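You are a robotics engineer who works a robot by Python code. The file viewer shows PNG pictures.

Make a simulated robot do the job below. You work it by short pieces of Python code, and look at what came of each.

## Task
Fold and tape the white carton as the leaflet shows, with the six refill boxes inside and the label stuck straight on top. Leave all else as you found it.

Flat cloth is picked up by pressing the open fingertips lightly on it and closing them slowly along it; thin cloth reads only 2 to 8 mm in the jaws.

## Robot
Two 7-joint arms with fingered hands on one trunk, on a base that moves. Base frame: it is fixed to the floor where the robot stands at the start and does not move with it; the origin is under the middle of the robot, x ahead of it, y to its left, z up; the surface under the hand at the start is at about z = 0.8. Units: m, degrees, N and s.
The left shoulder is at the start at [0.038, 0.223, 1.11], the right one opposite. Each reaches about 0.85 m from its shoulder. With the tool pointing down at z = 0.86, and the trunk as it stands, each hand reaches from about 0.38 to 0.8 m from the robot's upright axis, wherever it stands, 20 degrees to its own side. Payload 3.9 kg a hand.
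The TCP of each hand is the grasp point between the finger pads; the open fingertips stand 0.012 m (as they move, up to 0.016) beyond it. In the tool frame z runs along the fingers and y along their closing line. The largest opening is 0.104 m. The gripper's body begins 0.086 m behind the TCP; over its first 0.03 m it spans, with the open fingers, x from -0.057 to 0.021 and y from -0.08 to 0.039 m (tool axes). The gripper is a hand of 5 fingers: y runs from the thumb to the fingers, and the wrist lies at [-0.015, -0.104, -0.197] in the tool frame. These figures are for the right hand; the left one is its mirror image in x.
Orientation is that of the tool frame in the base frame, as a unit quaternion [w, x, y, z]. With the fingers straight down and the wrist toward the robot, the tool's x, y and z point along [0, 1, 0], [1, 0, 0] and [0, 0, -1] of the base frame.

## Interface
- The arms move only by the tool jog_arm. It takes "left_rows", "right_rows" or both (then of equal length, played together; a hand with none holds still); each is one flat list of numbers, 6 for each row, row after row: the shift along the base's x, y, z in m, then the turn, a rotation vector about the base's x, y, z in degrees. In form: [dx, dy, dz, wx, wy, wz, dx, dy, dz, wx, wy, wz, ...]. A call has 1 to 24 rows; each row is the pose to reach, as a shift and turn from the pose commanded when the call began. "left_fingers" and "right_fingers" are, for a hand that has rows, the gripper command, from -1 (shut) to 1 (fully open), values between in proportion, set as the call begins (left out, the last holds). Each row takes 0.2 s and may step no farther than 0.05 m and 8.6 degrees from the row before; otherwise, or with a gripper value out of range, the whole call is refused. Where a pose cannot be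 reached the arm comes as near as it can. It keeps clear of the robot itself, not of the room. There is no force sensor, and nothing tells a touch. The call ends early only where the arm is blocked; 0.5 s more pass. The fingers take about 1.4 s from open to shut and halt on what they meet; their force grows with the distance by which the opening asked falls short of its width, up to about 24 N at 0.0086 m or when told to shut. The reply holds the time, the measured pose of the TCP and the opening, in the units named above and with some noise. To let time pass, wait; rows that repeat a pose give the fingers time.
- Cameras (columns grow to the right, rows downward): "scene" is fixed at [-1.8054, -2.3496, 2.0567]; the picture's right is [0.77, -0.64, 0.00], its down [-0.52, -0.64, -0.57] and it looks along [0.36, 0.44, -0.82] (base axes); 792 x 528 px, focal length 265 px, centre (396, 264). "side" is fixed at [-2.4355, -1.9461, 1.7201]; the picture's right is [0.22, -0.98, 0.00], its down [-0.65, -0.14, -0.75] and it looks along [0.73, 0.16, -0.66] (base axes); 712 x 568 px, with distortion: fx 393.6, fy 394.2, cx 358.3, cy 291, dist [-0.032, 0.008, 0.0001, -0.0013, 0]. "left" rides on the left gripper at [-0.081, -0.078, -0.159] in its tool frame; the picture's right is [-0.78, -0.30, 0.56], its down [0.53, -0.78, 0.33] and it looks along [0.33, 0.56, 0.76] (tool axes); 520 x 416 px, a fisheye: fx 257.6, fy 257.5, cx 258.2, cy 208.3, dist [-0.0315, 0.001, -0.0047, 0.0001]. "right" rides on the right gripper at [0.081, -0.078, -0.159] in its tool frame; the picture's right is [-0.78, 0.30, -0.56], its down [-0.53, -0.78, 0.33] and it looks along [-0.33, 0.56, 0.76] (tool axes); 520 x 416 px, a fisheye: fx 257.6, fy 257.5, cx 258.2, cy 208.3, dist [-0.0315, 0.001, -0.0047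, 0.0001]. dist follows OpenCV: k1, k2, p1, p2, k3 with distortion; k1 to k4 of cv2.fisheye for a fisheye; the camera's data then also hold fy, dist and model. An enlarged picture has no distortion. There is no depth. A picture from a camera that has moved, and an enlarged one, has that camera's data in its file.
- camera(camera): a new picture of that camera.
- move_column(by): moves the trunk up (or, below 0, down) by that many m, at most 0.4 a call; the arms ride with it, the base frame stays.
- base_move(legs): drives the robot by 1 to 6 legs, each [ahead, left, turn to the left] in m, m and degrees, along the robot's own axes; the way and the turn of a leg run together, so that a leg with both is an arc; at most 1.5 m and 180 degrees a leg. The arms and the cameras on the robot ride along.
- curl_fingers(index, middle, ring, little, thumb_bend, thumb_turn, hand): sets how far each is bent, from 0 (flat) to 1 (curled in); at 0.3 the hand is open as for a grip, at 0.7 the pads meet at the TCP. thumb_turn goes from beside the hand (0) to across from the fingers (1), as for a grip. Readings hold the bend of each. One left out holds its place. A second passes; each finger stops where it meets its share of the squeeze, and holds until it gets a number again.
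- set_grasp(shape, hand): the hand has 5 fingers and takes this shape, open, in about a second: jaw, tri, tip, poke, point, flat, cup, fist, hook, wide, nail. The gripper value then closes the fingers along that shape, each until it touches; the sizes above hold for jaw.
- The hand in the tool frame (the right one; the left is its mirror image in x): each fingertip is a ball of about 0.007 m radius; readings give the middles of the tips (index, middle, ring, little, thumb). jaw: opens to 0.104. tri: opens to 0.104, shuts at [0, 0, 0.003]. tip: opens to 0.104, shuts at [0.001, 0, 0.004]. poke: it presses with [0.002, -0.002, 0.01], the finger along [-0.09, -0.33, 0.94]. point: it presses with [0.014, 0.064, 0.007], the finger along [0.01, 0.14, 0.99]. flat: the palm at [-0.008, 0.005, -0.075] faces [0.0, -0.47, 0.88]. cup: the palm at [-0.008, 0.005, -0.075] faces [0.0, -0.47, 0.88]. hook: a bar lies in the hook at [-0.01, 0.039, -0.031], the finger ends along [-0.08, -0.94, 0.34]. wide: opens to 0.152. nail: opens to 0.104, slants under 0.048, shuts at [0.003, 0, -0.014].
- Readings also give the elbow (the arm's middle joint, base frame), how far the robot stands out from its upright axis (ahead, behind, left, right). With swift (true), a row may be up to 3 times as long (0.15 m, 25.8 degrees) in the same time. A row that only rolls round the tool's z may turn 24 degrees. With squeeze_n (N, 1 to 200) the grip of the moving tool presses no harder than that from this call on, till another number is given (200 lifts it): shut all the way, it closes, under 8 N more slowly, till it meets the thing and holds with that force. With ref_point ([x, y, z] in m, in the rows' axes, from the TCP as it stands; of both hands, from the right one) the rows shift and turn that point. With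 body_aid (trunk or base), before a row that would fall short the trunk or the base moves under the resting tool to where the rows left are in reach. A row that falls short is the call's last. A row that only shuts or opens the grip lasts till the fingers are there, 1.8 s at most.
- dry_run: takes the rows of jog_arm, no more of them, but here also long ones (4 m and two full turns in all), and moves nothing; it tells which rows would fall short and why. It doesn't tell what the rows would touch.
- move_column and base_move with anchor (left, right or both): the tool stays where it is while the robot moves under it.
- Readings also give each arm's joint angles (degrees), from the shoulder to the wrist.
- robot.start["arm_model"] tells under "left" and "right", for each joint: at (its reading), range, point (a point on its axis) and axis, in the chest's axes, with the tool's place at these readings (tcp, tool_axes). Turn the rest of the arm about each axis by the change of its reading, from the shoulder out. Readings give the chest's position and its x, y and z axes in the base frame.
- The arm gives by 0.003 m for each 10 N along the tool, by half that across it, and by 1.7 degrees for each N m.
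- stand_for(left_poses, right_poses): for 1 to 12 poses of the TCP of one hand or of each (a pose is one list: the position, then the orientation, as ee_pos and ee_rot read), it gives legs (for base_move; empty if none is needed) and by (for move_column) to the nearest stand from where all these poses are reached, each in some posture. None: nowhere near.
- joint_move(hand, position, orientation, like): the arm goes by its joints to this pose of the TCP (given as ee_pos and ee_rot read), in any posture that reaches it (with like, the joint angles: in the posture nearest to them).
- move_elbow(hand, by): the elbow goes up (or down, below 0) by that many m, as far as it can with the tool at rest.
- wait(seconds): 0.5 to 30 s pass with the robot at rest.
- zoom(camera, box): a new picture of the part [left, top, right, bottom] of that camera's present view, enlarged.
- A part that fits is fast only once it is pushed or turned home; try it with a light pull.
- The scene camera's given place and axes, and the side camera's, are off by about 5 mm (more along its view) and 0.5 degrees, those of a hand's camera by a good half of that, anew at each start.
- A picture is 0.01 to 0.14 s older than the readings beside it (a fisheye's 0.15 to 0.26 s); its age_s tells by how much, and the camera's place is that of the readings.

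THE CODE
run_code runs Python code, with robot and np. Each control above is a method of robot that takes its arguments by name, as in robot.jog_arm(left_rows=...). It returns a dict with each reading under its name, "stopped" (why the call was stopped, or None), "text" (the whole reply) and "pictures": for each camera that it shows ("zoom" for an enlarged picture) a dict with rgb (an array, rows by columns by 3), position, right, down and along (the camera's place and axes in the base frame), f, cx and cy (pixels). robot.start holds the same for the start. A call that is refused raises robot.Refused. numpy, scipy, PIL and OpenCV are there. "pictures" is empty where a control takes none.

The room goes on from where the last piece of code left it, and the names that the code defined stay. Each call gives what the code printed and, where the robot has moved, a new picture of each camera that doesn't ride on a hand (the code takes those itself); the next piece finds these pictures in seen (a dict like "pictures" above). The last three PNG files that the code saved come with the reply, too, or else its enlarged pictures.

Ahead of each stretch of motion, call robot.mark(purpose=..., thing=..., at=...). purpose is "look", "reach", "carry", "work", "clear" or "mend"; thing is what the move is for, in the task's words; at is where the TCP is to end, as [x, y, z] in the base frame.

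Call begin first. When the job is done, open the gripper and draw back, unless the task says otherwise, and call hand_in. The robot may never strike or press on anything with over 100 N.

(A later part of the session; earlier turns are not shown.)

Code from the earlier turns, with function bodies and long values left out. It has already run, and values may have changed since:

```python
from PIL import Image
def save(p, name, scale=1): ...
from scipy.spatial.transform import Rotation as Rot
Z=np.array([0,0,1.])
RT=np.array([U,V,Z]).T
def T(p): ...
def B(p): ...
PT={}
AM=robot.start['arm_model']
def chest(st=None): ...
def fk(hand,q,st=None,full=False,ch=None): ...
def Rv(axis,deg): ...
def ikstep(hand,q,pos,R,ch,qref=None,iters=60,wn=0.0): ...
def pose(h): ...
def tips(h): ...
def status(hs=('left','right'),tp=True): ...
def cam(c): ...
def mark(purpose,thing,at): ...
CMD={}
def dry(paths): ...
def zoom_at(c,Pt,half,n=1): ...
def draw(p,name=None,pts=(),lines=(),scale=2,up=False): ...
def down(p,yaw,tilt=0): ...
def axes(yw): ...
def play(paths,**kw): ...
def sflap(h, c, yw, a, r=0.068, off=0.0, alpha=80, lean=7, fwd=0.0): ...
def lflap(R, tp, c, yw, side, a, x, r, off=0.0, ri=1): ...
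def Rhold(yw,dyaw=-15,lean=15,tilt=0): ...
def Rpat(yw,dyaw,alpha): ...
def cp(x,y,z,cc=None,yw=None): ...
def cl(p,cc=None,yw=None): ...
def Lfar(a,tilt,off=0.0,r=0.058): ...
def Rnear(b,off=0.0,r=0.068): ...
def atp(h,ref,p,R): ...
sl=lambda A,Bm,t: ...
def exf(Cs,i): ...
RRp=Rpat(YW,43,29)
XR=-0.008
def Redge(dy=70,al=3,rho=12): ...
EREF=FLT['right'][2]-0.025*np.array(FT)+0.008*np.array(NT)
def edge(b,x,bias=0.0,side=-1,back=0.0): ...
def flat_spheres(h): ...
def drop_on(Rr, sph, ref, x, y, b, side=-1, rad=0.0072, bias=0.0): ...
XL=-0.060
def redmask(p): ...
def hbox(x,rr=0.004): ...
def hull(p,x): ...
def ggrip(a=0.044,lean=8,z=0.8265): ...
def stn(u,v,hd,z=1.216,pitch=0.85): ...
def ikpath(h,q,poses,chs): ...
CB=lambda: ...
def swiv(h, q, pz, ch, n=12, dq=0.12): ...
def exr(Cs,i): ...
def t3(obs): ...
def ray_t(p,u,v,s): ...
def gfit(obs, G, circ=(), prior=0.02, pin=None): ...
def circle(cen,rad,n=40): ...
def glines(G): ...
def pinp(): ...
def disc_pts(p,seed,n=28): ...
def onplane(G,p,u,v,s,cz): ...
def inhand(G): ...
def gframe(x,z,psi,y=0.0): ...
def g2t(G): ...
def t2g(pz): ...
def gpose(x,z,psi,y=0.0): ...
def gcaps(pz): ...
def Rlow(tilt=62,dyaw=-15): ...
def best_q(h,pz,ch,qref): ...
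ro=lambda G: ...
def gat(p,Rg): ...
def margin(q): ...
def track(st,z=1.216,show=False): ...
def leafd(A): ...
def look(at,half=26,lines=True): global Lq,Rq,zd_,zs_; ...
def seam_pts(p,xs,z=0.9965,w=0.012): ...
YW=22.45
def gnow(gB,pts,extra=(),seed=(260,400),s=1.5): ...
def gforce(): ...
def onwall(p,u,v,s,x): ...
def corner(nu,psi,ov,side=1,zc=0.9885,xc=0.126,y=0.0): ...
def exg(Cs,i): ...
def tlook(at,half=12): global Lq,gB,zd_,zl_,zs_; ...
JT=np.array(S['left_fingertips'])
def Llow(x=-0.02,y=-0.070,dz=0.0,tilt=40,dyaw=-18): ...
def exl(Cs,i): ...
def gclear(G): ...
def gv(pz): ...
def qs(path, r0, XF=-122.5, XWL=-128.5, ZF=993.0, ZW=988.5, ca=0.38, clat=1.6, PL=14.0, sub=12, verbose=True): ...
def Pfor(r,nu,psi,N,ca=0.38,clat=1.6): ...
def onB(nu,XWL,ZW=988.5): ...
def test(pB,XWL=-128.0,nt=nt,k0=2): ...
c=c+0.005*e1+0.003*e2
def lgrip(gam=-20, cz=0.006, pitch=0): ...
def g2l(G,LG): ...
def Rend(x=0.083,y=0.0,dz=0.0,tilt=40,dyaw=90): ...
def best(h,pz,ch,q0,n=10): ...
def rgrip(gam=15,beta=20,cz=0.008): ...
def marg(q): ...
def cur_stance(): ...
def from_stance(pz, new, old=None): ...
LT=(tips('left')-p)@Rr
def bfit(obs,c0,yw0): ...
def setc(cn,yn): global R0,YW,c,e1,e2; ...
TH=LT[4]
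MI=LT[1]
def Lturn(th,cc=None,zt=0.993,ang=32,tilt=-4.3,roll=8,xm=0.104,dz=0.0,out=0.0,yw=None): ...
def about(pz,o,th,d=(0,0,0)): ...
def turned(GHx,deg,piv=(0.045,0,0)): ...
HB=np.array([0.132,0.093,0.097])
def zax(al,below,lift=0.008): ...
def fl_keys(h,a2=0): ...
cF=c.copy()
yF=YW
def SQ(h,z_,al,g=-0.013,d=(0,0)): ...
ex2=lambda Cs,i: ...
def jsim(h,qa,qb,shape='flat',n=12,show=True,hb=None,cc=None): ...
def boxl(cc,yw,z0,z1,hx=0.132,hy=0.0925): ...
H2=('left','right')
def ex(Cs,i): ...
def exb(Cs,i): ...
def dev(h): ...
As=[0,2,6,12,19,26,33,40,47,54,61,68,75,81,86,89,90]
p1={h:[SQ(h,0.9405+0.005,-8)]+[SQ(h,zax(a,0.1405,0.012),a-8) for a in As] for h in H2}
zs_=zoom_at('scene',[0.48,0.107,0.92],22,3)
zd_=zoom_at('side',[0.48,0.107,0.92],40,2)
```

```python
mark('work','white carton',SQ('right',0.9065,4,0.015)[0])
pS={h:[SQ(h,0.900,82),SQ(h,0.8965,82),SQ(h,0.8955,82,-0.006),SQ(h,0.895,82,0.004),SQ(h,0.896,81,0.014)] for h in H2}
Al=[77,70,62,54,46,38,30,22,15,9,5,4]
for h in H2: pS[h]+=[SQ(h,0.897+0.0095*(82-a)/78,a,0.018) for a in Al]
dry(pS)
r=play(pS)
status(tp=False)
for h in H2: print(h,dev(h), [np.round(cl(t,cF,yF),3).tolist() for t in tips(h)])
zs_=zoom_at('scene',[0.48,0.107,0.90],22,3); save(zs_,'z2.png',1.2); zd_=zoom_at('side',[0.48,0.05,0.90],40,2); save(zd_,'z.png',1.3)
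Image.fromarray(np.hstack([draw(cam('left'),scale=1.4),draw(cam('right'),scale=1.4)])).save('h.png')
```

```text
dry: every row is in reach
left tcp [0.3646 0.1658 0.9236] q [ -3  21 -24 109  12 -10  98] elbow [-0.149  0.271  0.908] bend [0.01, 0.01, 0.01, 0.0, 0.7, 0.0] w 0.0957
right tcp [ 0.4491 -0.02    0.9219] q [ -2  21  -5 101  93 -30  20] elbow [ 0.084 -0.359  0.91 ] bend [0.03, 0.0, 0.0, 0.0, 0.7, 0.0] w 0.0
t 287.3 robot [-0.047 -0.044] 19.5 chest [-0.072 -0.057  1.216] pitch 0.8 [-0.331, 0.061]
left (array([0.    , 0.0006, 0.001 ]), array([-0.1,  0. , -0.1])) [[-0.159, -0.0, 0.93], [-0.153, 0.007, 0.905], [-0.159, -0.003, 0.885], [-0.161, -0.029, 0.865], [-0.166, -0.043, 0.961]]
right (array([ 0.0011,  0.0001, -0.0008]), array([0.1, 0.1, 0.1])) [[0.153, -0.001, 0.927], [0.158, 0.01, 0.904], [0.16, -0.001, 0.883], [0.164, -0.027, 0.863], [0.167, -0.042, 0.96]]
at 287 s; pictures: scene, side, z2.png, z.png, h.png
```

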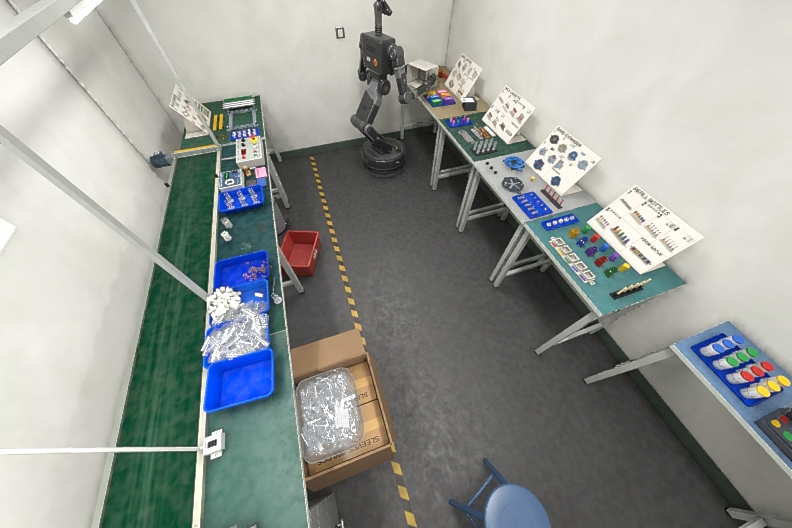

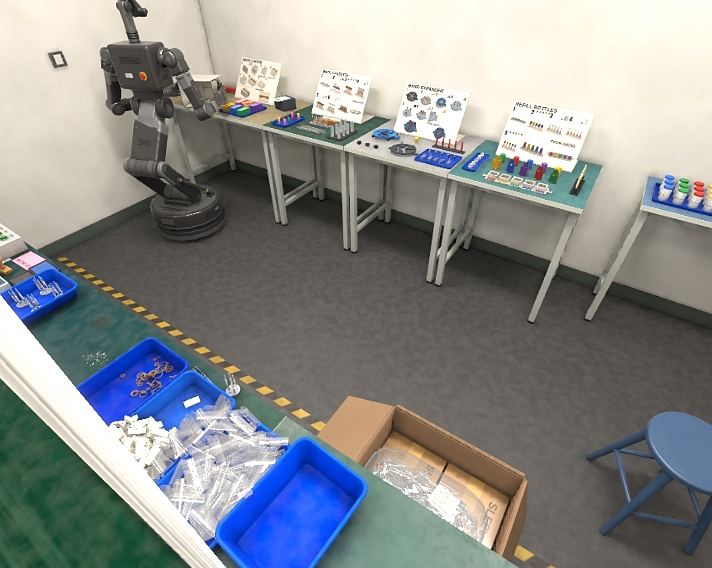

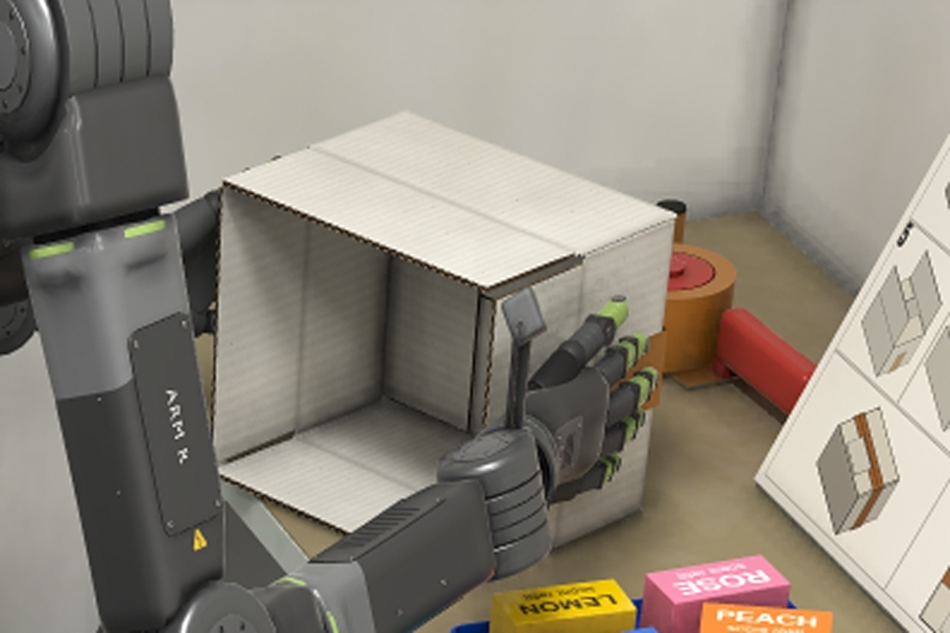

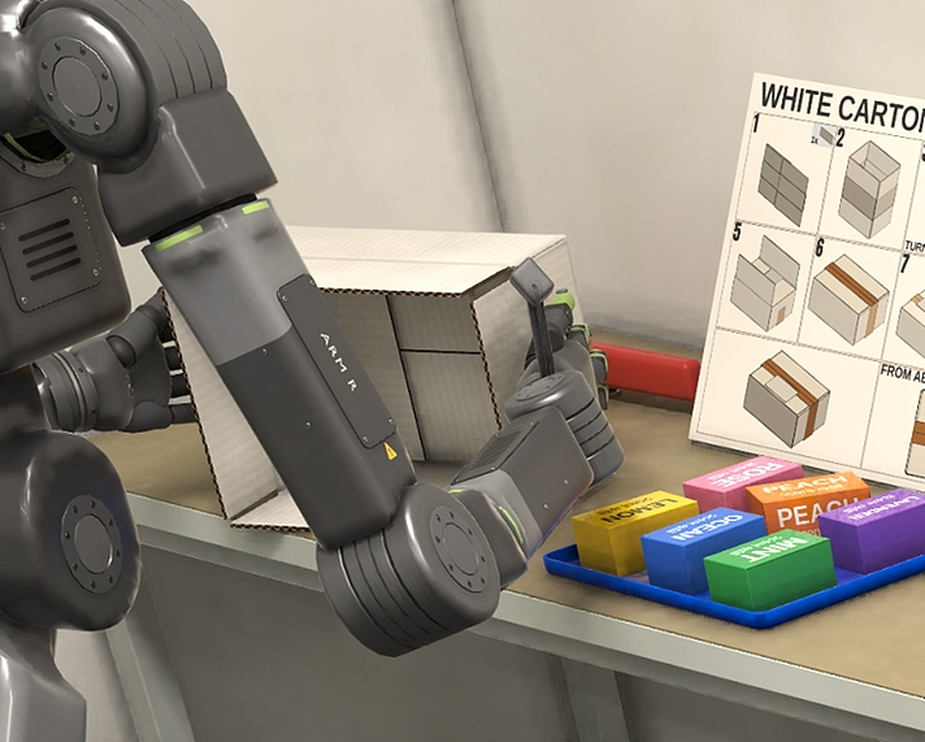

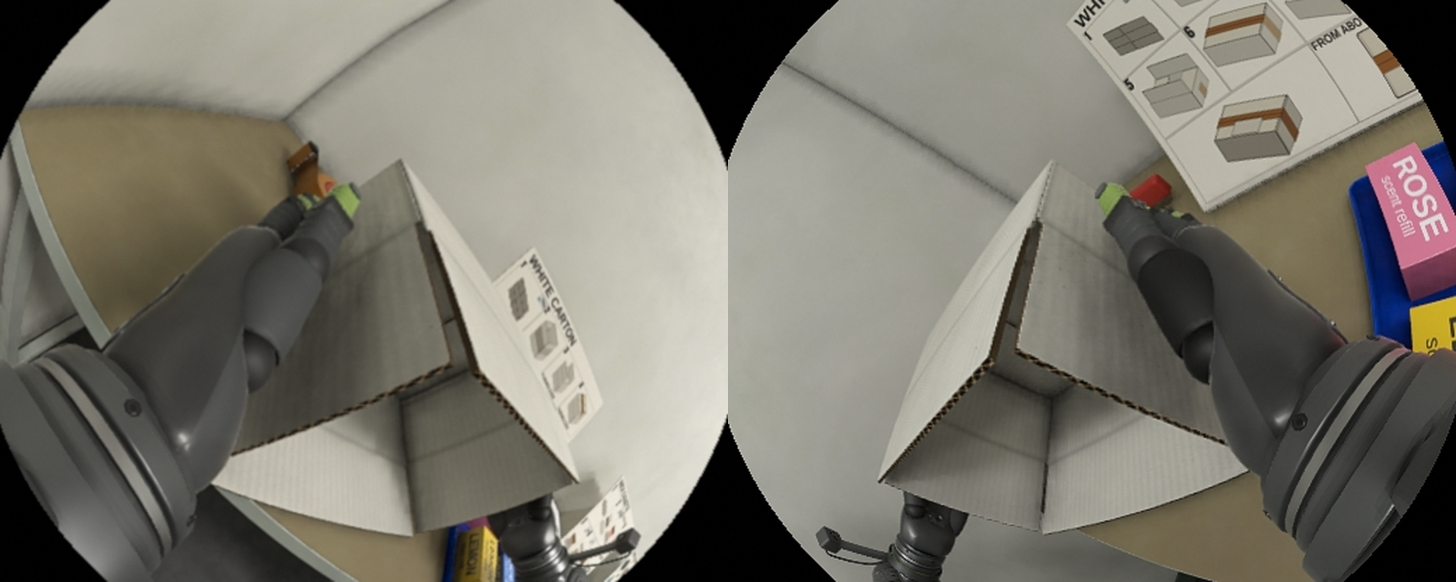

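```python
e1F,e2F=axes(yF)
def SQ2(h,a,g=-0.013,lift=0.008,dyaw=0,d=(0,0)):
    p,R=SQ(h,0.9065,4,g); o=np.array([cF[0],cF[1],0.8925]); Rr=Rv(Z,dyaw)@Rv(-e1F,a); ar=np.radians(a)
    o2=np.array([cF[0]+d[0],cF[1]+d[1],0.80+0.0925*np.cos(ar)+0.054*np.sin(ar)+lift])
    return o2+Rr@(p-o),Rr@R
mark('work','white carton',SQ2('right',88)[0])
p3={h:[SQ2(h,0,g,0) for g in (0.008,-0.002,-0.009,-0.013)]+[SQ2(h,0,-0.013,0.005)] for h in H2}
As=[2,6,12,19,26,33,40,47,54,61,68,75,81,85,88]
for h in H2: p3[h]+=[SQ2(h,a,-0.013,0.011,-2*a/88,(0,0.006*a/88)) for a in As]
dry(p3)
r=play(p3)
status(tp=False)
for h in H2: print(h,dev(h), [np.round(cl(t,cF,yF),3).tolist() for t in tips(h)])
zs_=zoom_at('scene',[0.48,0.107,0.90],22,3); save(zs_,'z2.png',1.2); zd_=zoom_at('side',[0.48,0.05,0.90],40,2); save(zd_,'z.png',1.3)
Image.fromarray(np.hstack([draw(cam('left'),scale=1.4),draw(cam('right'),scale=1.4)])).save('h.png')
```

```text
dry: every row is in reach
left tcp [0.4789 0.1956 0.9494] q [ 54  12 -29  64  60 -97 120] elbow [0.126 0.314 1.04 ] bend [0.0, 0.0, 0.0, 0.0, 0.7, 0.0] w 0.0
right tcp [0.538  0.0506 0.9492] q [  56   13  -20   57   56 -103  107] elbow [ 0.32  -0.224  1.048] bend [0.0, 0.0, 0.01, 0.01, 0.7, 0.0] w 0.0
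t 291.8 robot [-0.047 -0.044] 19.5 chest [-0.068 -0.056  1.217] pitch 1.0 [-0.331, 0.061]
left (array([-0.0009,  0.0078, -0.0022]), array([ 1.9,  0.6, -0.1])) [[-0.142, 0.046, 0.87], [-0.142, 0.022, 0.86], [-0.143, 0.001, 0.869], [-0.151, -0.02, 0.895], [-0.146, 0.076, 0.914]]
right (array([ 0.0048, -0.0065, -0.002 ]), array([-2.1, -0.8, -0.3])) [[0.136, 0.035, 0.87], [0.134, 0.013, 0.861], [0.134, -0.009, 0.87], [0.134, -0.029, 0.897], [0.142, 0.066, 0.914]]
at 292 s; pictures: scene, side, z2.png, z.png, h.png
```

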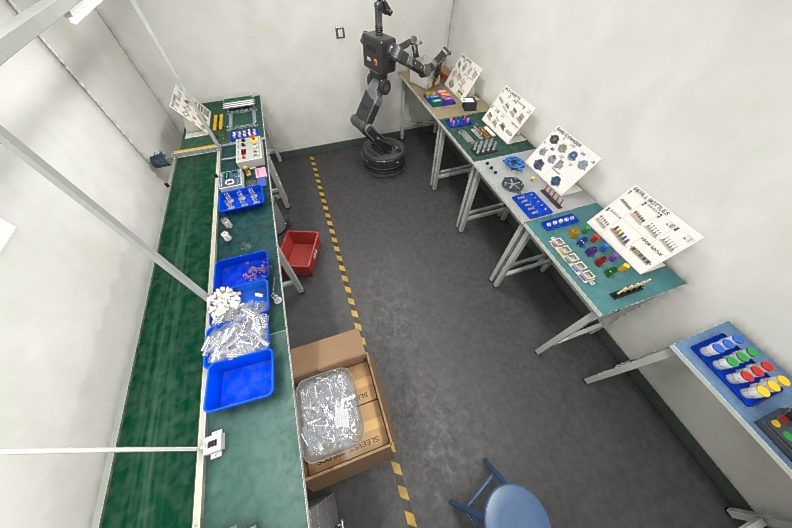

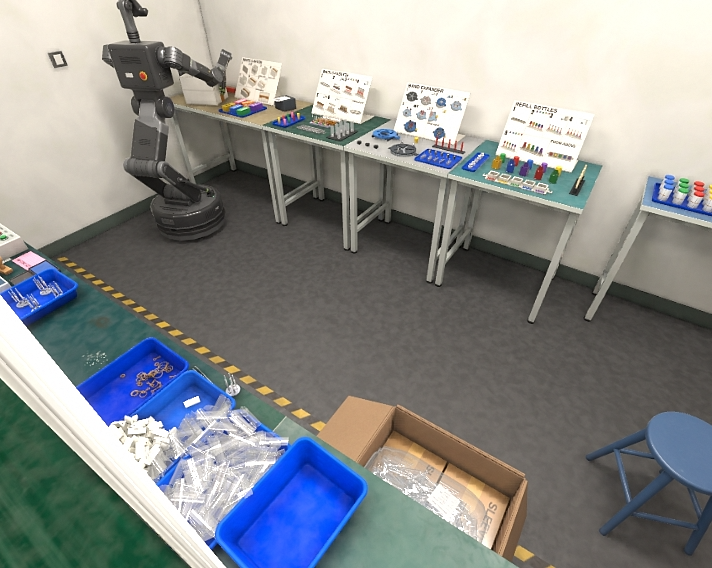

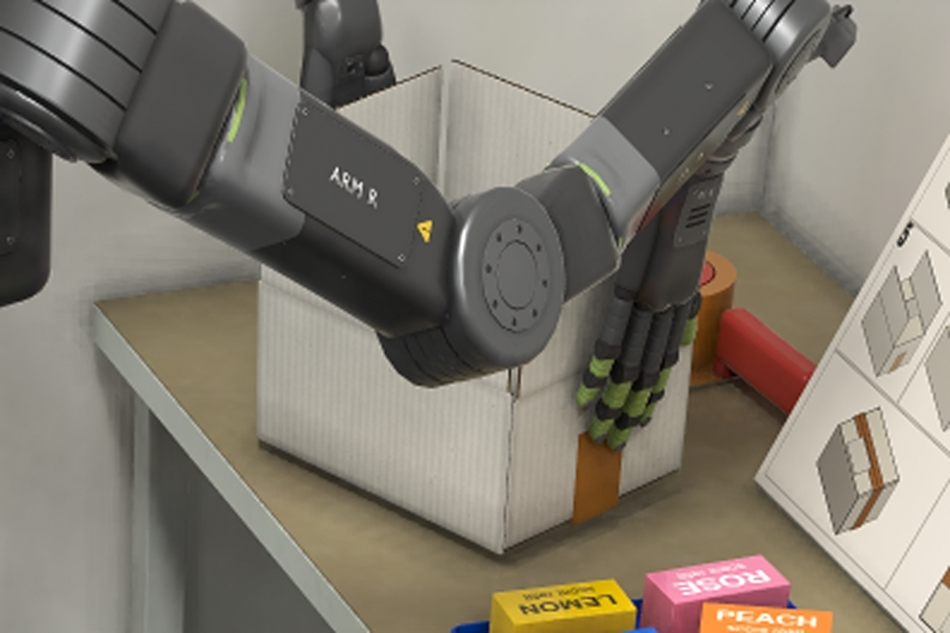

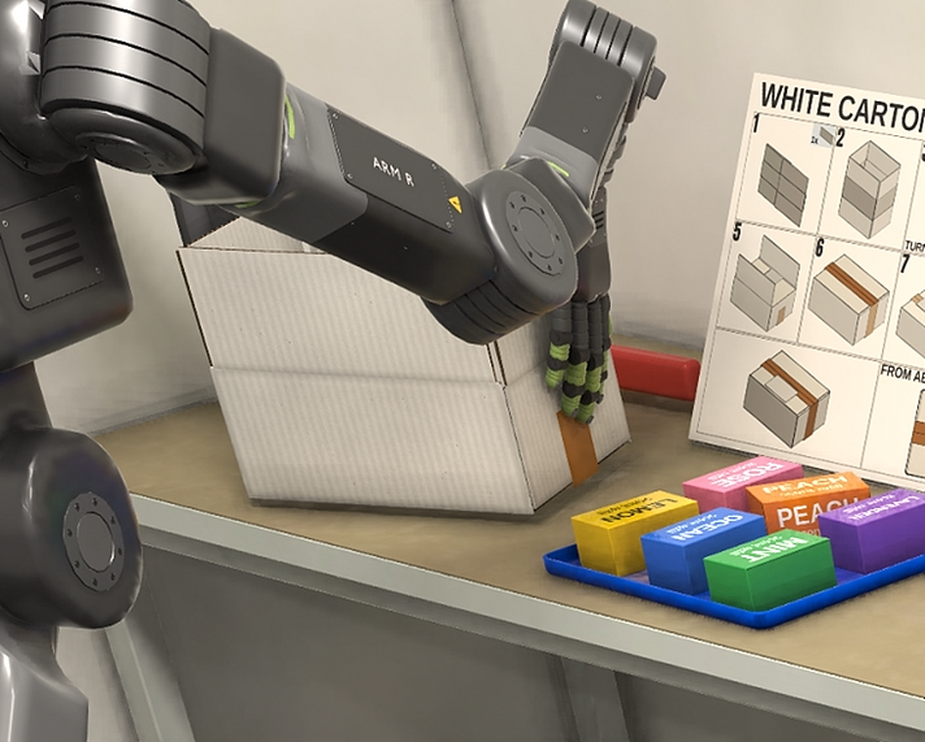

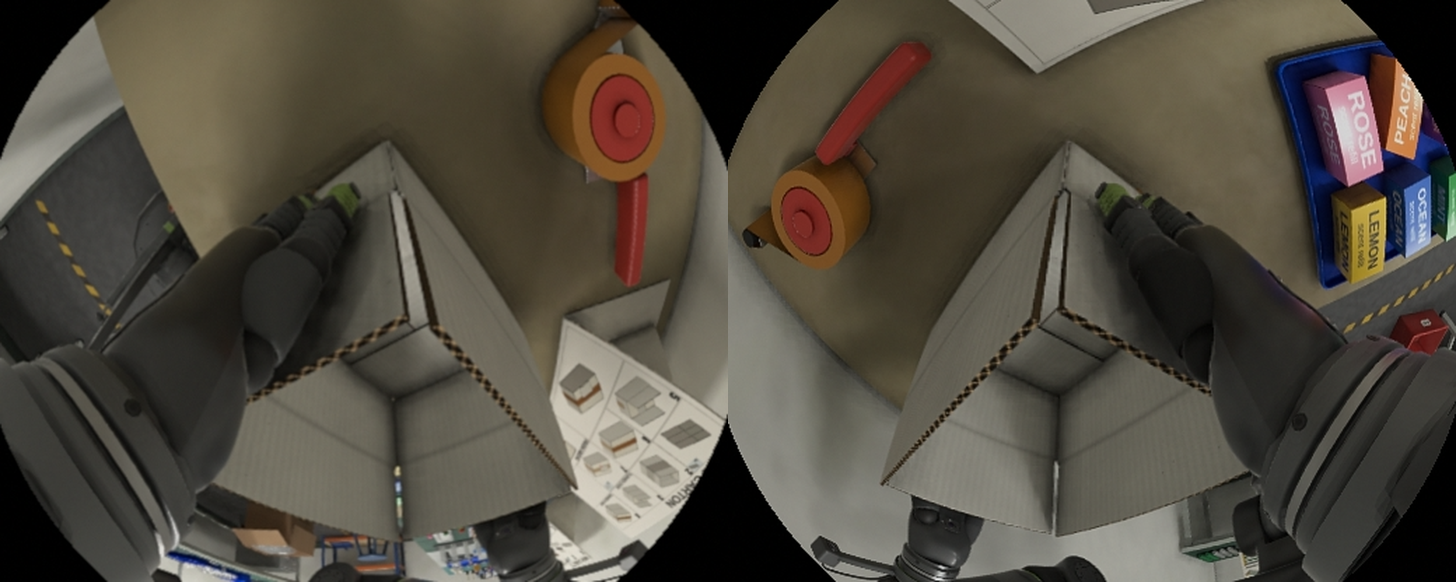

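```python
mark('carry','white carton',SQ2('right',89,-0.013,0,-2,(0,0.006))[0])
pS={h:[SQ2(h,a,g,l,-2,(0,0.006)) for a,g,l in ((88.6,-0.013,0.006),(89,-0.013,0.002),(89,-0.012,0.0),(89,-0.005,-0.001),(89,0.005,-0.001),(88,0.018,0.002))] for h in H2}
r=play(pS)
status(tp=False)
zl=zoom_at('side',[0.76,-0.19,0.93],32,4); save(zl,'z3.png',1.6)
zs_=zoom_at('scene',[0.48,0.107,0.90],22,4); save(zs_,'z2.png',1.2); zd_=zoom_at('side',[0.48,0.05,0.90],40,3); save(zd_,'z.png',1.3)
```

```text
left tcp [0.4679 0.2167 0.9432] q [ 54  17 -31  65  67 -95 119] elbow [0.109 0.339 1.036] bend [0.0, 0.0, 0.0, 0.0, 0.7, 0.0] w 0.0
right tcp [0.5448 0.0274 0.9418] q [  56   17  -23   56   62 -101  104] elbow [ 0.323 -0.245  1.047] bend [0.0, 0.01, 0.0, 0.01, 0.7, 0.0] w 0.0962
t 294.5 robot [-0.047 -0.044] 19.5 chest [-0.069 -0.056  1.216] pitch 1.0 [-0.331, 0.061]
at 294 s; pictures: scene, side, z3.png, z2.png, z.png
```

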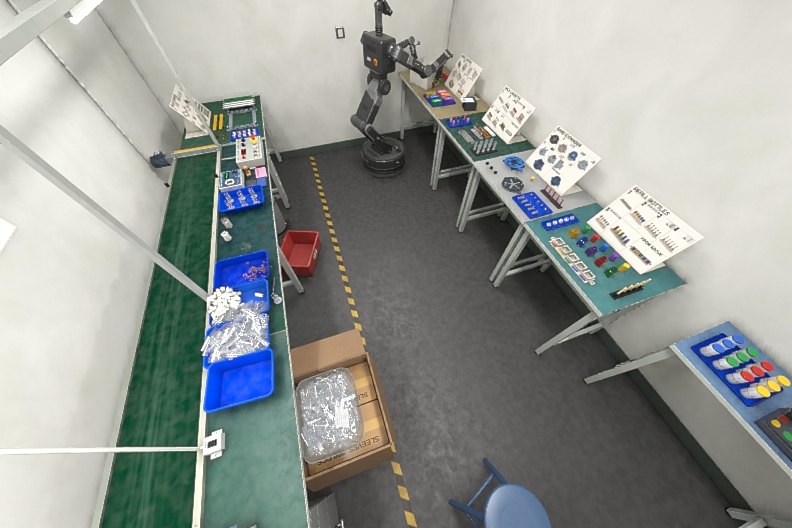

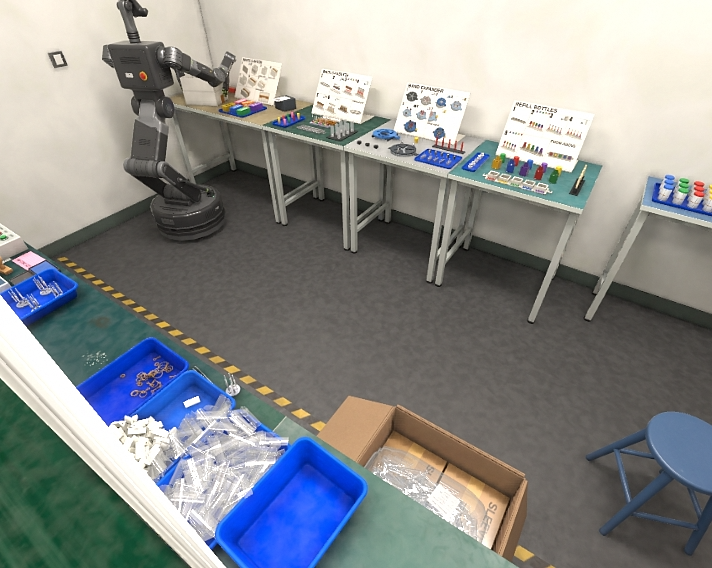

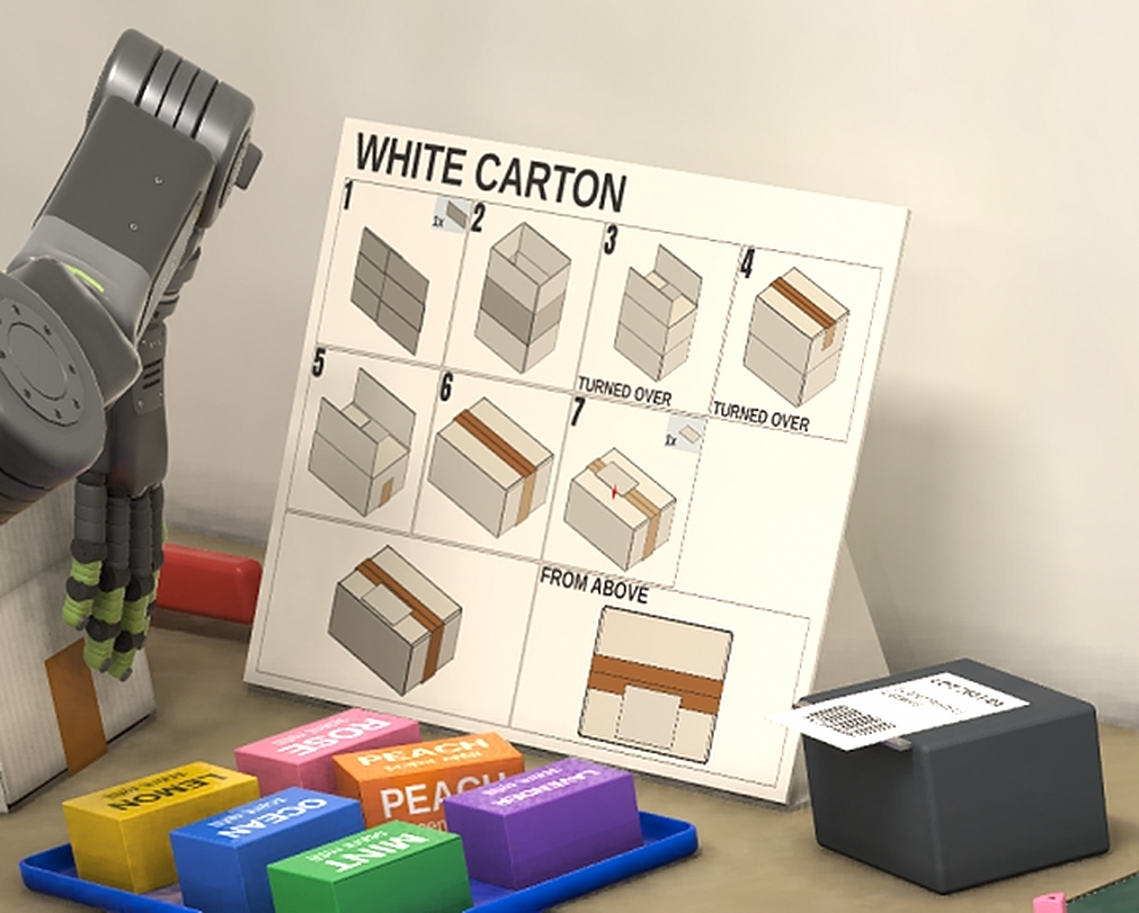

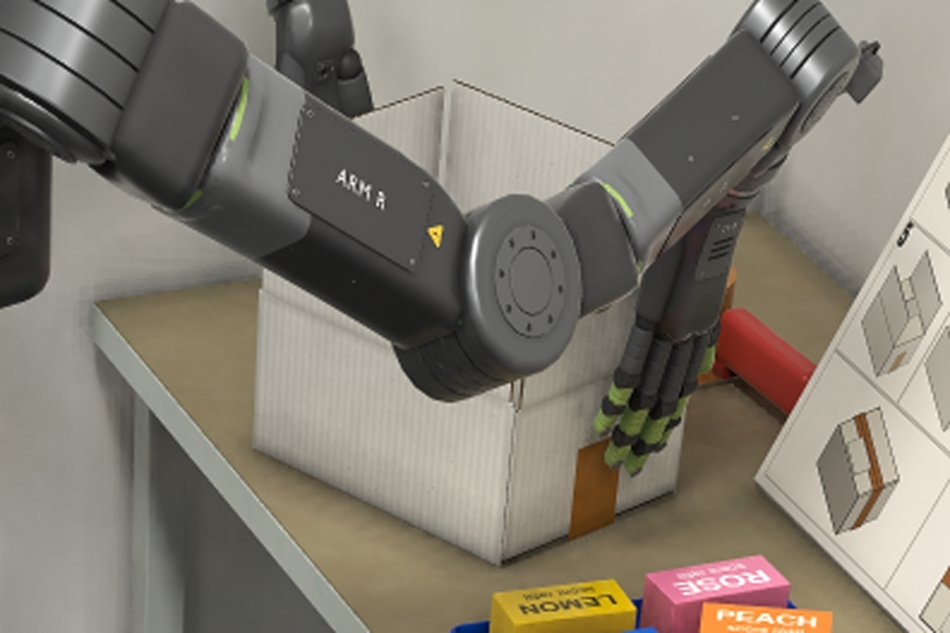

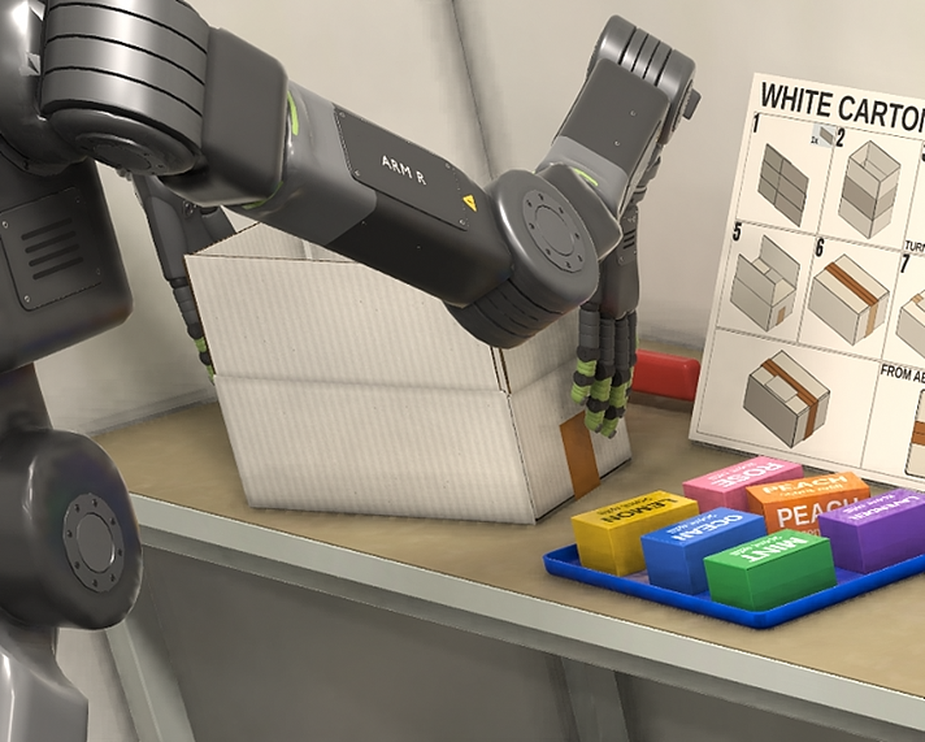

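```python
obs=[(zd_,251,507,1.3,(-0.1305,-0.0925,0.801)),(zd_,535,523,1.3,(0.131,-0.0925,0.801)),(zd_,632,461,1.3,(0.131,0.0925,0.801)),(zs_,254,447,1.2,(-0.1305,-0.0925,0.801)),(zs_,500,564,1.2,(0.131,-0.0925,0.801)),(zs_,676,491,1.2,(0.131,0.0925,0.801))]
cn,yn=bfit(obs,np.array([0.481,0.112,0.854]),22); setc(cn,yn)
Lc=cam('left'); Rc=cam('right')
Lb=boxl(c,YW,0.80,0.904,0.131,0.0915)+boxl(c,YW,0.904,0.992,0.129,0.091)
Image.fromarray(np.hstack([draw(Lc,lines=Lb,scale=1.6),draw(Rc,lines=Lb,scale=1.6)])).save('h.png')
draw(zd_,'z.png',lines=Lb,scale=1.3)
BX={}
for nme in ('lemon','rose','ocean','peach','mint','lav'):
    P4=np.array([PT[nme+'_'+k] for k in ('nl','nr','fr','fl')]); cen=P4.mean(0); d=(P4[2]+P4[3]-P4[0]-P4[1])/2
    BX[nme]=(cen,np.degrees(np.arctan2(d[1],d[0]))); print(nme,cen.round(4),BX[nme][1].round(1),np.linalg.norm(d).round(4),np.linalg.norm((P4[0]+P4[3]-P4[1]-P4[2])/2).round(4))
def grip(p,yaw,tau=0,lean=0):
    # right jaw across the box; tau brings the wrist over the fingers, lean takes the wrist away from the robot
    R=down([0,0,0],yaw+90)[1]; a=np.array([np.cos(np.radians(yaw)),np.sin(np.radians(yaw)),0]); l=np.cross(Z,a)
    return np.array(p,float),Rv(l,lean)@Rv(a,-tau)@R
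p,R=grip([0,0,0],0,15,6); print('wrist',R@np.array([-0.015,-0.104,-0.197]),'cam',R@np.array([0.081,-0.078,-0.159]))
ch=chest(); rng=np.array(AM['right']['range'])
for lab,pz in [(k,grip(BX[k][0]*[1,1,0]+[0,0,0.833],BX[k][1],0,6)) for k in BX]+[('L',grip(cp(-0.062,0.01,0.838),YW,0,6)),('M',grip(cp(0.003,0.01,0.838),YW,0,6)),('R',grip(cp(0.068,0.01,0.838),YW,16,6)),('Lup',grip(cp(-0.062,0.01,1.05),YW,0,6))]:
    q,e=ikstep('right',[50,50,-30,70,60,-40,-20],B(pz[0]),RT@pz[1],ch,iters=200)
    print(lab,'e %.4f'%e)
    if e<2e-3:
        for qq in swiv('right',q,pz,ch,n=9,dq=0.25)[::3]: print('    ',np.round(qq).astype(int),T(fk('right',qq,full=True,ch=ch)[2][3]).round(3))
```

```text
res [1.  0.8 1.7 0.4 0.8 1.1] c [0.4852 0.1152] yaw 22.3
lemon [ 0.429  -0.1953  0.8406] -4.2 0.089 0.047
rose [ 0.5444 -0.1981  0.8412] 0.5 0.0893 0.0467
ocean [ 0.4273 -0.2756  0.8404] 1.0 0.0894 0.0445
peach [ 0.5484 -0.2697  0.841 ] -28.3 0.0898 0.0464
mint [ 0.4145 -0.3607  0.8409] -2.0 0.089 0.046
lav [ 0.5417 -0.358   0.841 ] -3.2 0.0887 0.0481
wrist [ 0.0376 -0.0495  0.2144] cam [-0.0624 -0.0342  0.1813]
lemon e 0.0000
     [  94   64 -130   94  137  -34  -71] [ 0.286 -0.473  1.211]
     [  72   68 -100   94  120  -42  -61] [ 0.264 -0.49   1.168]
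     [ 48  68 -69  94 108 -51 -55] [ 0.244 -0.495  1.124]
     [ 26  60 -37  94  95 -63 -52] [ 0.219 -0.486  1.067]
     [ 15  44 -10  94  79 -82 -53] [ 0.19 -0.44  0.99]
     [  15   23   11   94   59 -104  -61] [ 0.173 -0.347  0.93 ]
     [  19   10   24   94   43 -115  -71] [ 0.176 -0.276  0.917]
rose e 0.0000
     [  90   45 -133   57  164  -54  -94] [ 0.343 -0.382  1.198]
     [  77   50 -104   57  139  -59  -83] [ 0.327 -0.405  1.157]
     [ 62  50 -73  57 116 -68 -76] [ 0.31 -0.41  1.11]
     [ 48  44 -42  57  94 -79 -73] [ 0.294 -0.394  1.06 ]
     [ 41  33 -12  57  70 -93 -74] [ 0.282 -0.351  1.014]
     [  41   19   14   57   43 -105  -82] [ 0.28  -0.287  0.993]
     [  47    7   39   57   14 -112  -96] [ 0.29  -0.223  1.003]
ocean e 0.0000
     [  92   72 -128   88  140  -47  -86] [ 0.254 -0.504  1.206]
     [ 68  75 -96  88 128 -52 -79] [ 0.236 -0.515  1.173]
     [ 42  74 -64  88 118 -59 -74] [ 0.22  -0.518  1.14 ]
     [ 20  67 -32  88 106 -68 -70] [ 0.2   -0.513  1.092]
     [ 10  51  -4  88  88 -86 -67] [ 0.177 -0.475  1.015]
     [  13   31   16   88   66 -108  -72] [ 0.173 -0.391  0.948]
     [  16   24   24   88   56 -115  -77] [ 0.178 -0.352  0.934]
peach e 0.0000
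     [  89   62 -126   70  151  -36  -70] [ 0.295 -0.462  1.199]
     [ 71  65 -97  70 130 -42 -59] [ 0.276 -0.476  1.161]
     [ 51  64 -65  70 112 -50 -52] [ 0.259 -0.479  1.119]
     [ 34  57 -34  70  94 -62 -49] [ 0.242 -0.465  1.065]
     [ 26  42  -5  70  73 -78 -51] [ 0.231 -0.419  1.004]
     [ 29  25  20  70  48 -94 -60] [ 0.236 -0.34   0.966]
     [  38   11   42   70   22 -105  -75] [ 0.259 -0.257  0.969]
mint e 0.0000
     [  85   82 -120   84  139  -54  -93] [ 0.207 -0.536  1.2  ]
     [ 58  83 -88  84 133 -57 -89] [ 0.197 -0.541  1.184]
     [ 30  82 -56  84 128 -60 -86] [ 0.188 -0.543  1.166]
     [  6  76 -24  84 118 -66 -82] [ 0.172 -0.543  1.132]
     [ -2  61   3  84  98 -83 -76] [ 0.149 -0.518  1.054]
     [   5   41   22   84   75 -105  -78] [ 0.149 -0.448  0.974]
     [  10   32   31   84   62 -115  -82] [ 0.161 -0.402  0.949]
lav e 0.0000
     [  84   57 -129   43  164  -69 -106] [ 0.311 -0.438  1.18 ]
     [  72   60 -101   43  143  -72  -99] [ 0.296 -0.452  1.153]
     [ 57  59 -68  43 122 -78 -93] [ 0.283 -0.454  1.119]
     [ 45  53 -35  43  99 -87 -90] [ 0.274 -0.443  1.081]
     [ 40  44  -5  43  73 -97 -90] [ 0.273 -0.411  1.045]
     [  42   34   22   43   44 -107  -96] [ 0.285 -0.366  1.026]
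     [  49   25   46   43   13 -113 -107] [ 0.305 -0.32   1.031]
L e 0.0062
M e 0.0000
     [  80    0 -129   22  164  -67  -89] [ 0.337 -0.129  1.143]
     [  78    1 -113   22  148  -68  -86] [ 0.337 -0.134  1.134]
     [ 73   2 -84  22 117 -72 -82] [ 0.333 -0.139  1.115]
     [ 68   0 -54  22  87 -78 -80] [ 0.324 -0.135  1.097]
     [ 64  -4 -24  22  58 -83 -82] [ 0.313 -0.122  1.085]
     [ 63 -10   6  22  28 -87 -87] [ 0.303 -0.104  1.083]
     [ 65 -15  36  22  -2 -89 -92] [ 0.296 -0.086  1.092]
R e 0.0001
     [  86   -1 -145   27  164  -66  -84] [ 0.343 -0.13   1.173]
     [  82    3 -119   27  136  -69  -78] [ 0.346 -0.146  1.155]
     [ 76   5 -90  27 106 -75 -75] [ 0.343 -0.155  1.129]
     [ 69   3 -60  27  77 -82 -74] [ 0.333 -0.151  1.103]
     [ 64  -2 -30  27  48 -89 -78] [ 0.319 -0.134  1.085]
     [ 63  -8  -1  27  18 -93 -84] [ 0.304 -0.111  1.079]
     [ 64 -14  29  27 -11 -93 -91] [ 0.294 -0.086  1.088]
Lup e 0.0000
     [ 104   -1 -125   37  164  -71  -70] [ 0.338 -0.127  1.28 ]
     [ 100    2 -109   37  146  -73  -64] [ 0.345 -0.136  1.259]
     [ 91   3 -81  37 117 -80 -58] [ 0.349 -0.138  1.218]
     [ 82  -1 -52  37  88 -90 -56] [ 0.341 -0.123  1.18 ]
     [  77   -8  -23   37   59 -100  -58] [ 0.322 -0.094  1.155]
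     [  75  -17    5   37   29 -106  -66] [ 0.299 -0.06   1.151]
at 294 s; pictures: h.png, z.png
```

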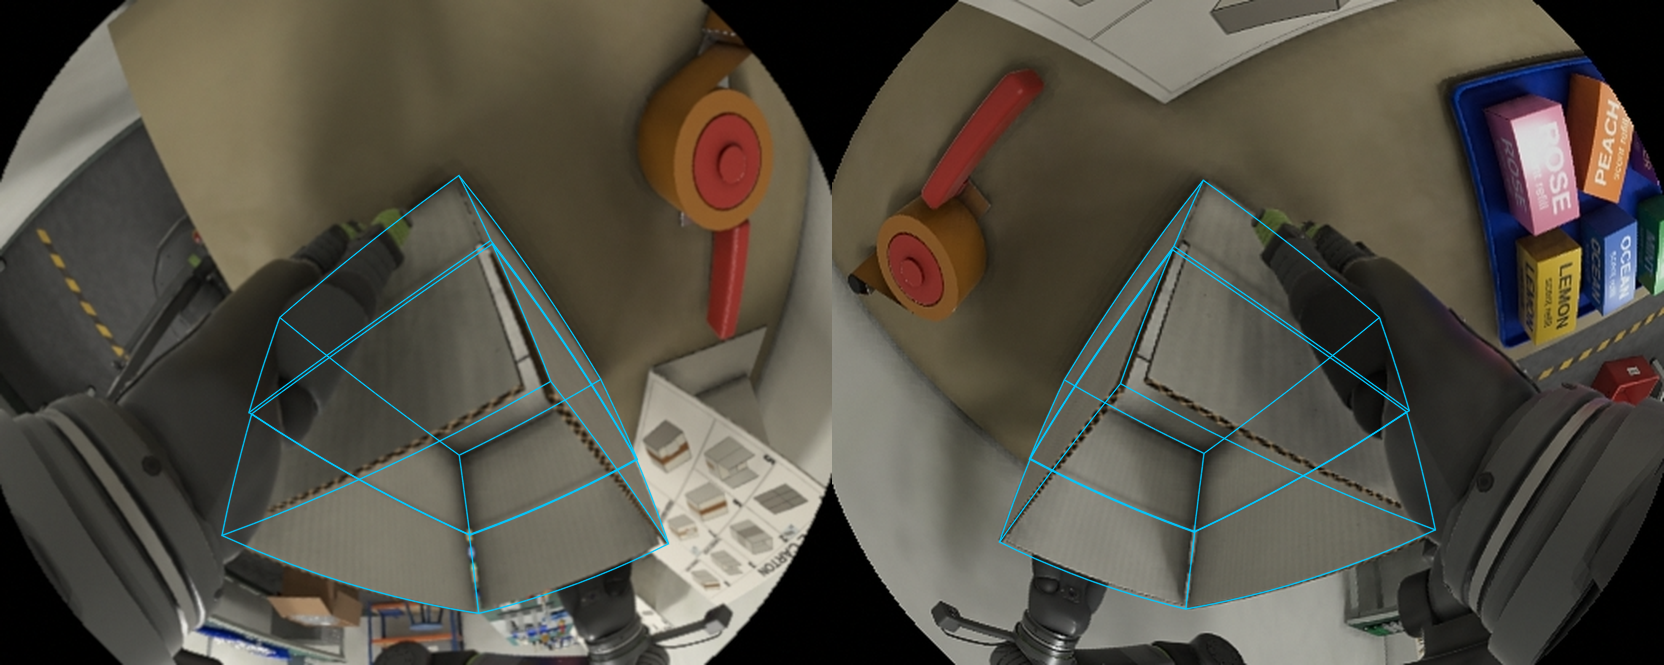

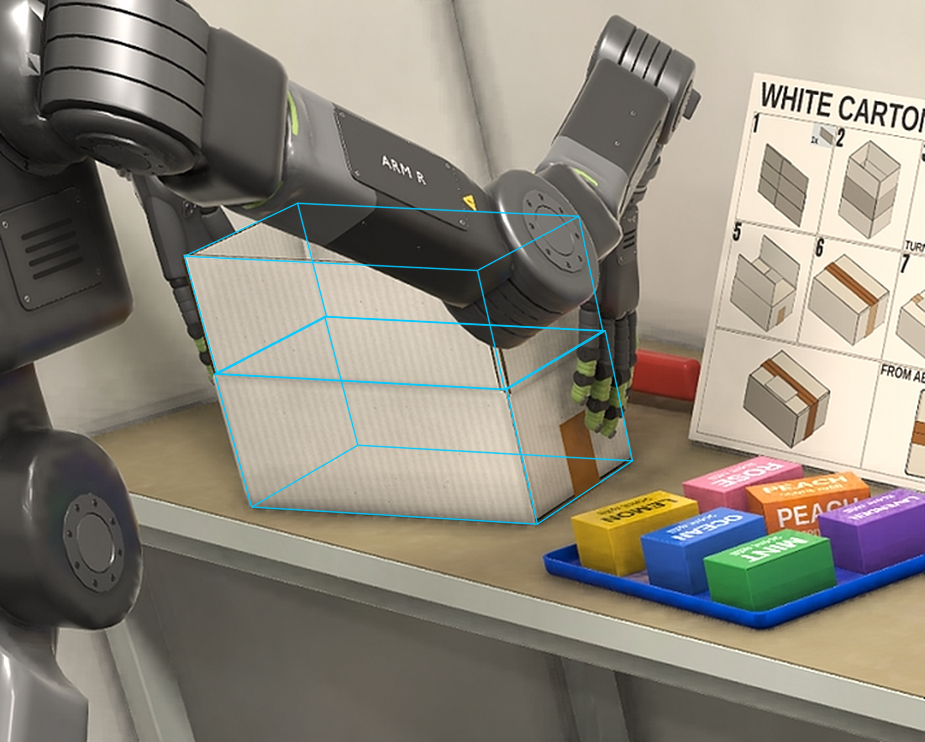

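```python
print(EREF,JT,TH,MI,LT,HB if np.size(HB)<30 else '')
```

```text
[-0.033   0.0702 -0.0257] [[-0.0055  0.0343  0.0038]
 [ 0.0104  0.0354  0.0039]
 [ 0.0268  0.0362  0.    ]
 [ 0.0416  0.0379 -0.0125]
 [ 0.0013 -0.0359  0.0015]] [-0.0015 -0.0679 -0.0018] [0.0112 0.0756 0.0011] [[-0.0067  0.0664 -0.0013]
 [ 0.0112  0.0756  0.0011]
 [ 0.0304  0.0849 -0.0133]
 [ 0.0482  0.0648 -0.0246]
 [-0.0015 -0.0679 -0.0018]] [0.132 0.093 0.097]
at 294 s; pictures: none, as the robot has not moved
```

```python
print(XL,XR, np.round(RRp,2), np.round(Rpat(YW,70,3),2))
def margin(h,pz,ch,q0,elz=None):
    rng=np.array(AM[h]['range']); q,e=ikstep(h,q0,B(pz[0]),RT@pz[1],ch,iters=150)
    if e>2e-3: return None
    out=[]
    for qq in swiv(h,q,pz,ch,n=9,dq=0.2):
        el=T(fk(h,qq,full=True,ch=ch)[2][3]); m=np.minimum(qq-rng[:,0],rng[:,1]-qq).min()
        if elz is not None and el[2]<elz: continue
        if el[1]>0.42: continue
        out.append((m,qq,el))
    return max(out,key=lambda t:t[0]) if out else None
tests=[('right',k,grip(BX[k][0]*[1,1,0]+[0,0,0.833],BX[k][1],0,6),[50,60,-60,80,100,-50,-60],1.05) for k in ('lemon','mint','lav')]
tests+=[('right','L',grip(cp(-0.062,0.01,0.838),YW,0,6),[70,20,-70,50,100,-60,-70],1.11),('right','R',grip(cp(0.068,0.01,0.838),YW,16,6),[70,20,-70,50,100,-60,-70],1.11),('right','Rup',grip(cp(0.068,0.01,1.04),YW,16,6),[70,20,-70,50,100,-60,-70],1.11)]
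tests+=[('right','sf0',sflap('right',c,YW,0),[56,30,-40,70,62,-90,104],None),('left','sf0',sflap('left',c,YW,0),[54,17,-31,65,67,-95,119],None),('right','sf97',sflap('right',c,YW,97),[56,30,-40,70,62,-90,104],None),('left','sf97',sflap('left',c,YW,97),[54,17,-31,65,67,-95,119],None)]
tests+=[('left','hold',down(cp(0,0.03,0.912),YW-88),[60,30,-60,60,100,-60,-60],None),('right','edge',atp('right',EREF,edge(0,0.03),Redge()),[10,40,-20,100,50,-50,0],None),('right','edge90',atp('right',EREF,cp(0.03,-0.03,0.915),Redge()),[10,40,-20,100,50,-50,0],None),('left','far',Lfar(5,10,0,0.07),[50,20,-30,70,40,-70,30],None),('left','far90',Lfar(90,0,0,0.056),[50,20,-30,70,40,-70,30],None)]
for st in ((0.03,-0.04,22),(0.04,-0.03,28),(0.037,-0.036,37)):
    ch=stn(*st); print('== stance',st)
    for h,lab,pz,q0,elz in tests:
        o=margin(h,pz,ch,q0,elz); print('  ',h,lab,None if o is None else (round(o[0]),np.round(o[1]).astype(int).tolist(),o[2].round(2).tolist()))
```

```text
-0.06 -0.008 [[-0.92  0.4  -0.01]
 [ 0.4   0.92 -0.02]
 [ 0.   -0.02 -1.  ]] [[-1.   -0.04 -0.02]
 [-0.04  0.91  0.42]
 [ 0.    0.42 -0.91]]
== stance (0.03, -0.04, 22)
   right lemon (32, [65, 81, -98, 112, 109, -35, -52], [0.3, -0.51, 1.18])
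   right mint (30, [74, 97, -112, 100, 134, -49, -92], [0.23, -0.55, 1.22])
   right lav (44, [23, 75, -39, 72, 120, -69, -85], [0.29, -0.51, 1.13])
   right L (36, [72, 13, -92, 60, 112, -54, -55], [0.43, -0.18, 1.11])
   right R (46, [74, 23, -91, 67, 99, -67, -50], [0.44, -0.24, 1.12])
   right Rup (39, [105, 25, -107, 75, 125, -73, -47], [0.45, -0.25, 1.29])
   right sf0 (39, [97, 54, -97, 104, 108, -57, 133], [0.41, -0.4, 1.24])
   left sf0 (24, [56, 33, -40, 105, 77, -91, 143], [0.12, 0.42, 1.07])
   right sf97 (31, [53, 34, -49, 103, 74, -80, 141], [0.4, -0.32, 1.05])
   left sf97 (26, [48, 21, -42, 101, 62, -89, 144], [0.14, 0.36, 1.02])
   left hold (41, [81, 18, -93, 70, 109, -52, -46], [0.22, 0.36, 1.16])
   right edge (16, [59, 68, -89, 128, 71, -8, -22], [0.35, -0.47, 1.14])
   right edge90 (38, [48, 56, -81, 106, 124, -12, -82], [0.36, -0.43, 1.08])
   left far (42, [48, 23, -44, 102, 32, -72, 43], [0.13, 0.36, 1.02])
   left far90 (38, [42, 24, -46, 106, 35, -77, 44], [0.11, 0.36, 1.0])
== stance (0.04, -0.03, 28)
   right lemon (27, [52, 91, -91, 117, 113, -29, -56], [0.32, -0.51, 1.21])
   right mint (29, [77, 108, -118, 103, 135, -49, -96], [0.23, -0.54, 1.23])
   right lav (42, [-24, 75, 7, 77, 120, -69, -86], [0.29, -0.51, 1.13])
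   right L (47, [72, 24, -93, 73, 108, -50, -47], [0.47, -0.19, 1.11])
   right R (50, [72, 35, -90, 79, 97, -65, -44], [0.47, -0.25, 1.13])
   right Rup (40, [101, 38, -99, 86, 116, -75, -38], [0.48, -0.26, 1.26])
   right sf0 (32, [93, 65, -92, 112, 104, -59, 138], [0.43, -0.4, 1.22])
   left sf0 (24, [59, 27, -44, 102, 77, -91, 142], [0.11, 0.41, 1.07])
   right sf97 (28, [42, 39, -37, 112, 71, -84, 144], [0.41, -0.31, 1.03])
   left sf97 (27, [54, 18, -52, 98, 66, -83, 145], [0.14, 0.37, 1.04])
   left hold (33, [77, 10, -87, 66, 103, -57, -46], [0.21, 0.35, 1.14])
   right edge (10, [47, 78, -81, 134, 46, -6, 1], [0.36, -0.47, 1.16])
   right edge90 (31, [37, 65, -74, 113, 128, -8, -87], [0.38, -0.43, 1.09])
   left far (45, [60, 23, -62, 99, 38, -65, 53], [0.13, 0.4, 1.06])
   left far90 (40, [49, 22, -57, 104, 38, -73, 48], [0.11, 0.38, 1.02])
== stance (0.037, -0.036, 37)
   right lemon (23, [21, 102, -73, 121, 138, -16, -79], [0.37, -0.47, 1.26])
   right mint (25, [75, 119, -121, 105, 139, -46, -103], [0.25, -0.53, 1.25])
   right lav (20, [92, 103, -127, 81, 141, -58, -98], [0.33, -0.5, 1.2])
   right L (55, [71, 36, -92, 81, 105, -46, -42], [0.49, -0.19, 1.12])
   right R (53, [71, 47, -89, 87, 95, -62, -39], [0.5, -0.25, 1.13])
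   right Rup (40, [108, 50, -107, 94, 117, -71, -35], [0.5, -0.27, 1.28])
   right sf0 (25, [85, 78, -82, 119, 102, -61, 141], [0.44, -0.41, 1.21])
   left sf0 (34, [72, 22, -63, 92, 87, -79, 138], [0.08, 0.41, 1.13])
   right sf97 (26, [31, 45, -23, 118, 70, -87, 146], [0.42, -0.31, 1.02])
   left sf97 (32, [63, 11, -63, 89, 73, -77, 140], [0.12, 0.36, 1.07])
   left hold (19, [77, -4, -87, 51, 107, -61, -57], [0.19, 0.3, 1.14])
   right edge (6, [-20, 84, -19, 138, -2, -5, 46], [0.38, -0.46, 1.17])
   right edge90 (26, [12, 72, -51, 118, 138, -4, -98], [0.39, -0.43, 1.1])
   left far (39, [79, 16, -88, 89, 49, -48, 62], [0.12, 0.4, 1.15])
   left far90 (41, [75, 18, -89, 95, 53, -53, 60], [0.11, 0.4, 1.13])
at 294 s; pictures: none, as the robot has not moved
```

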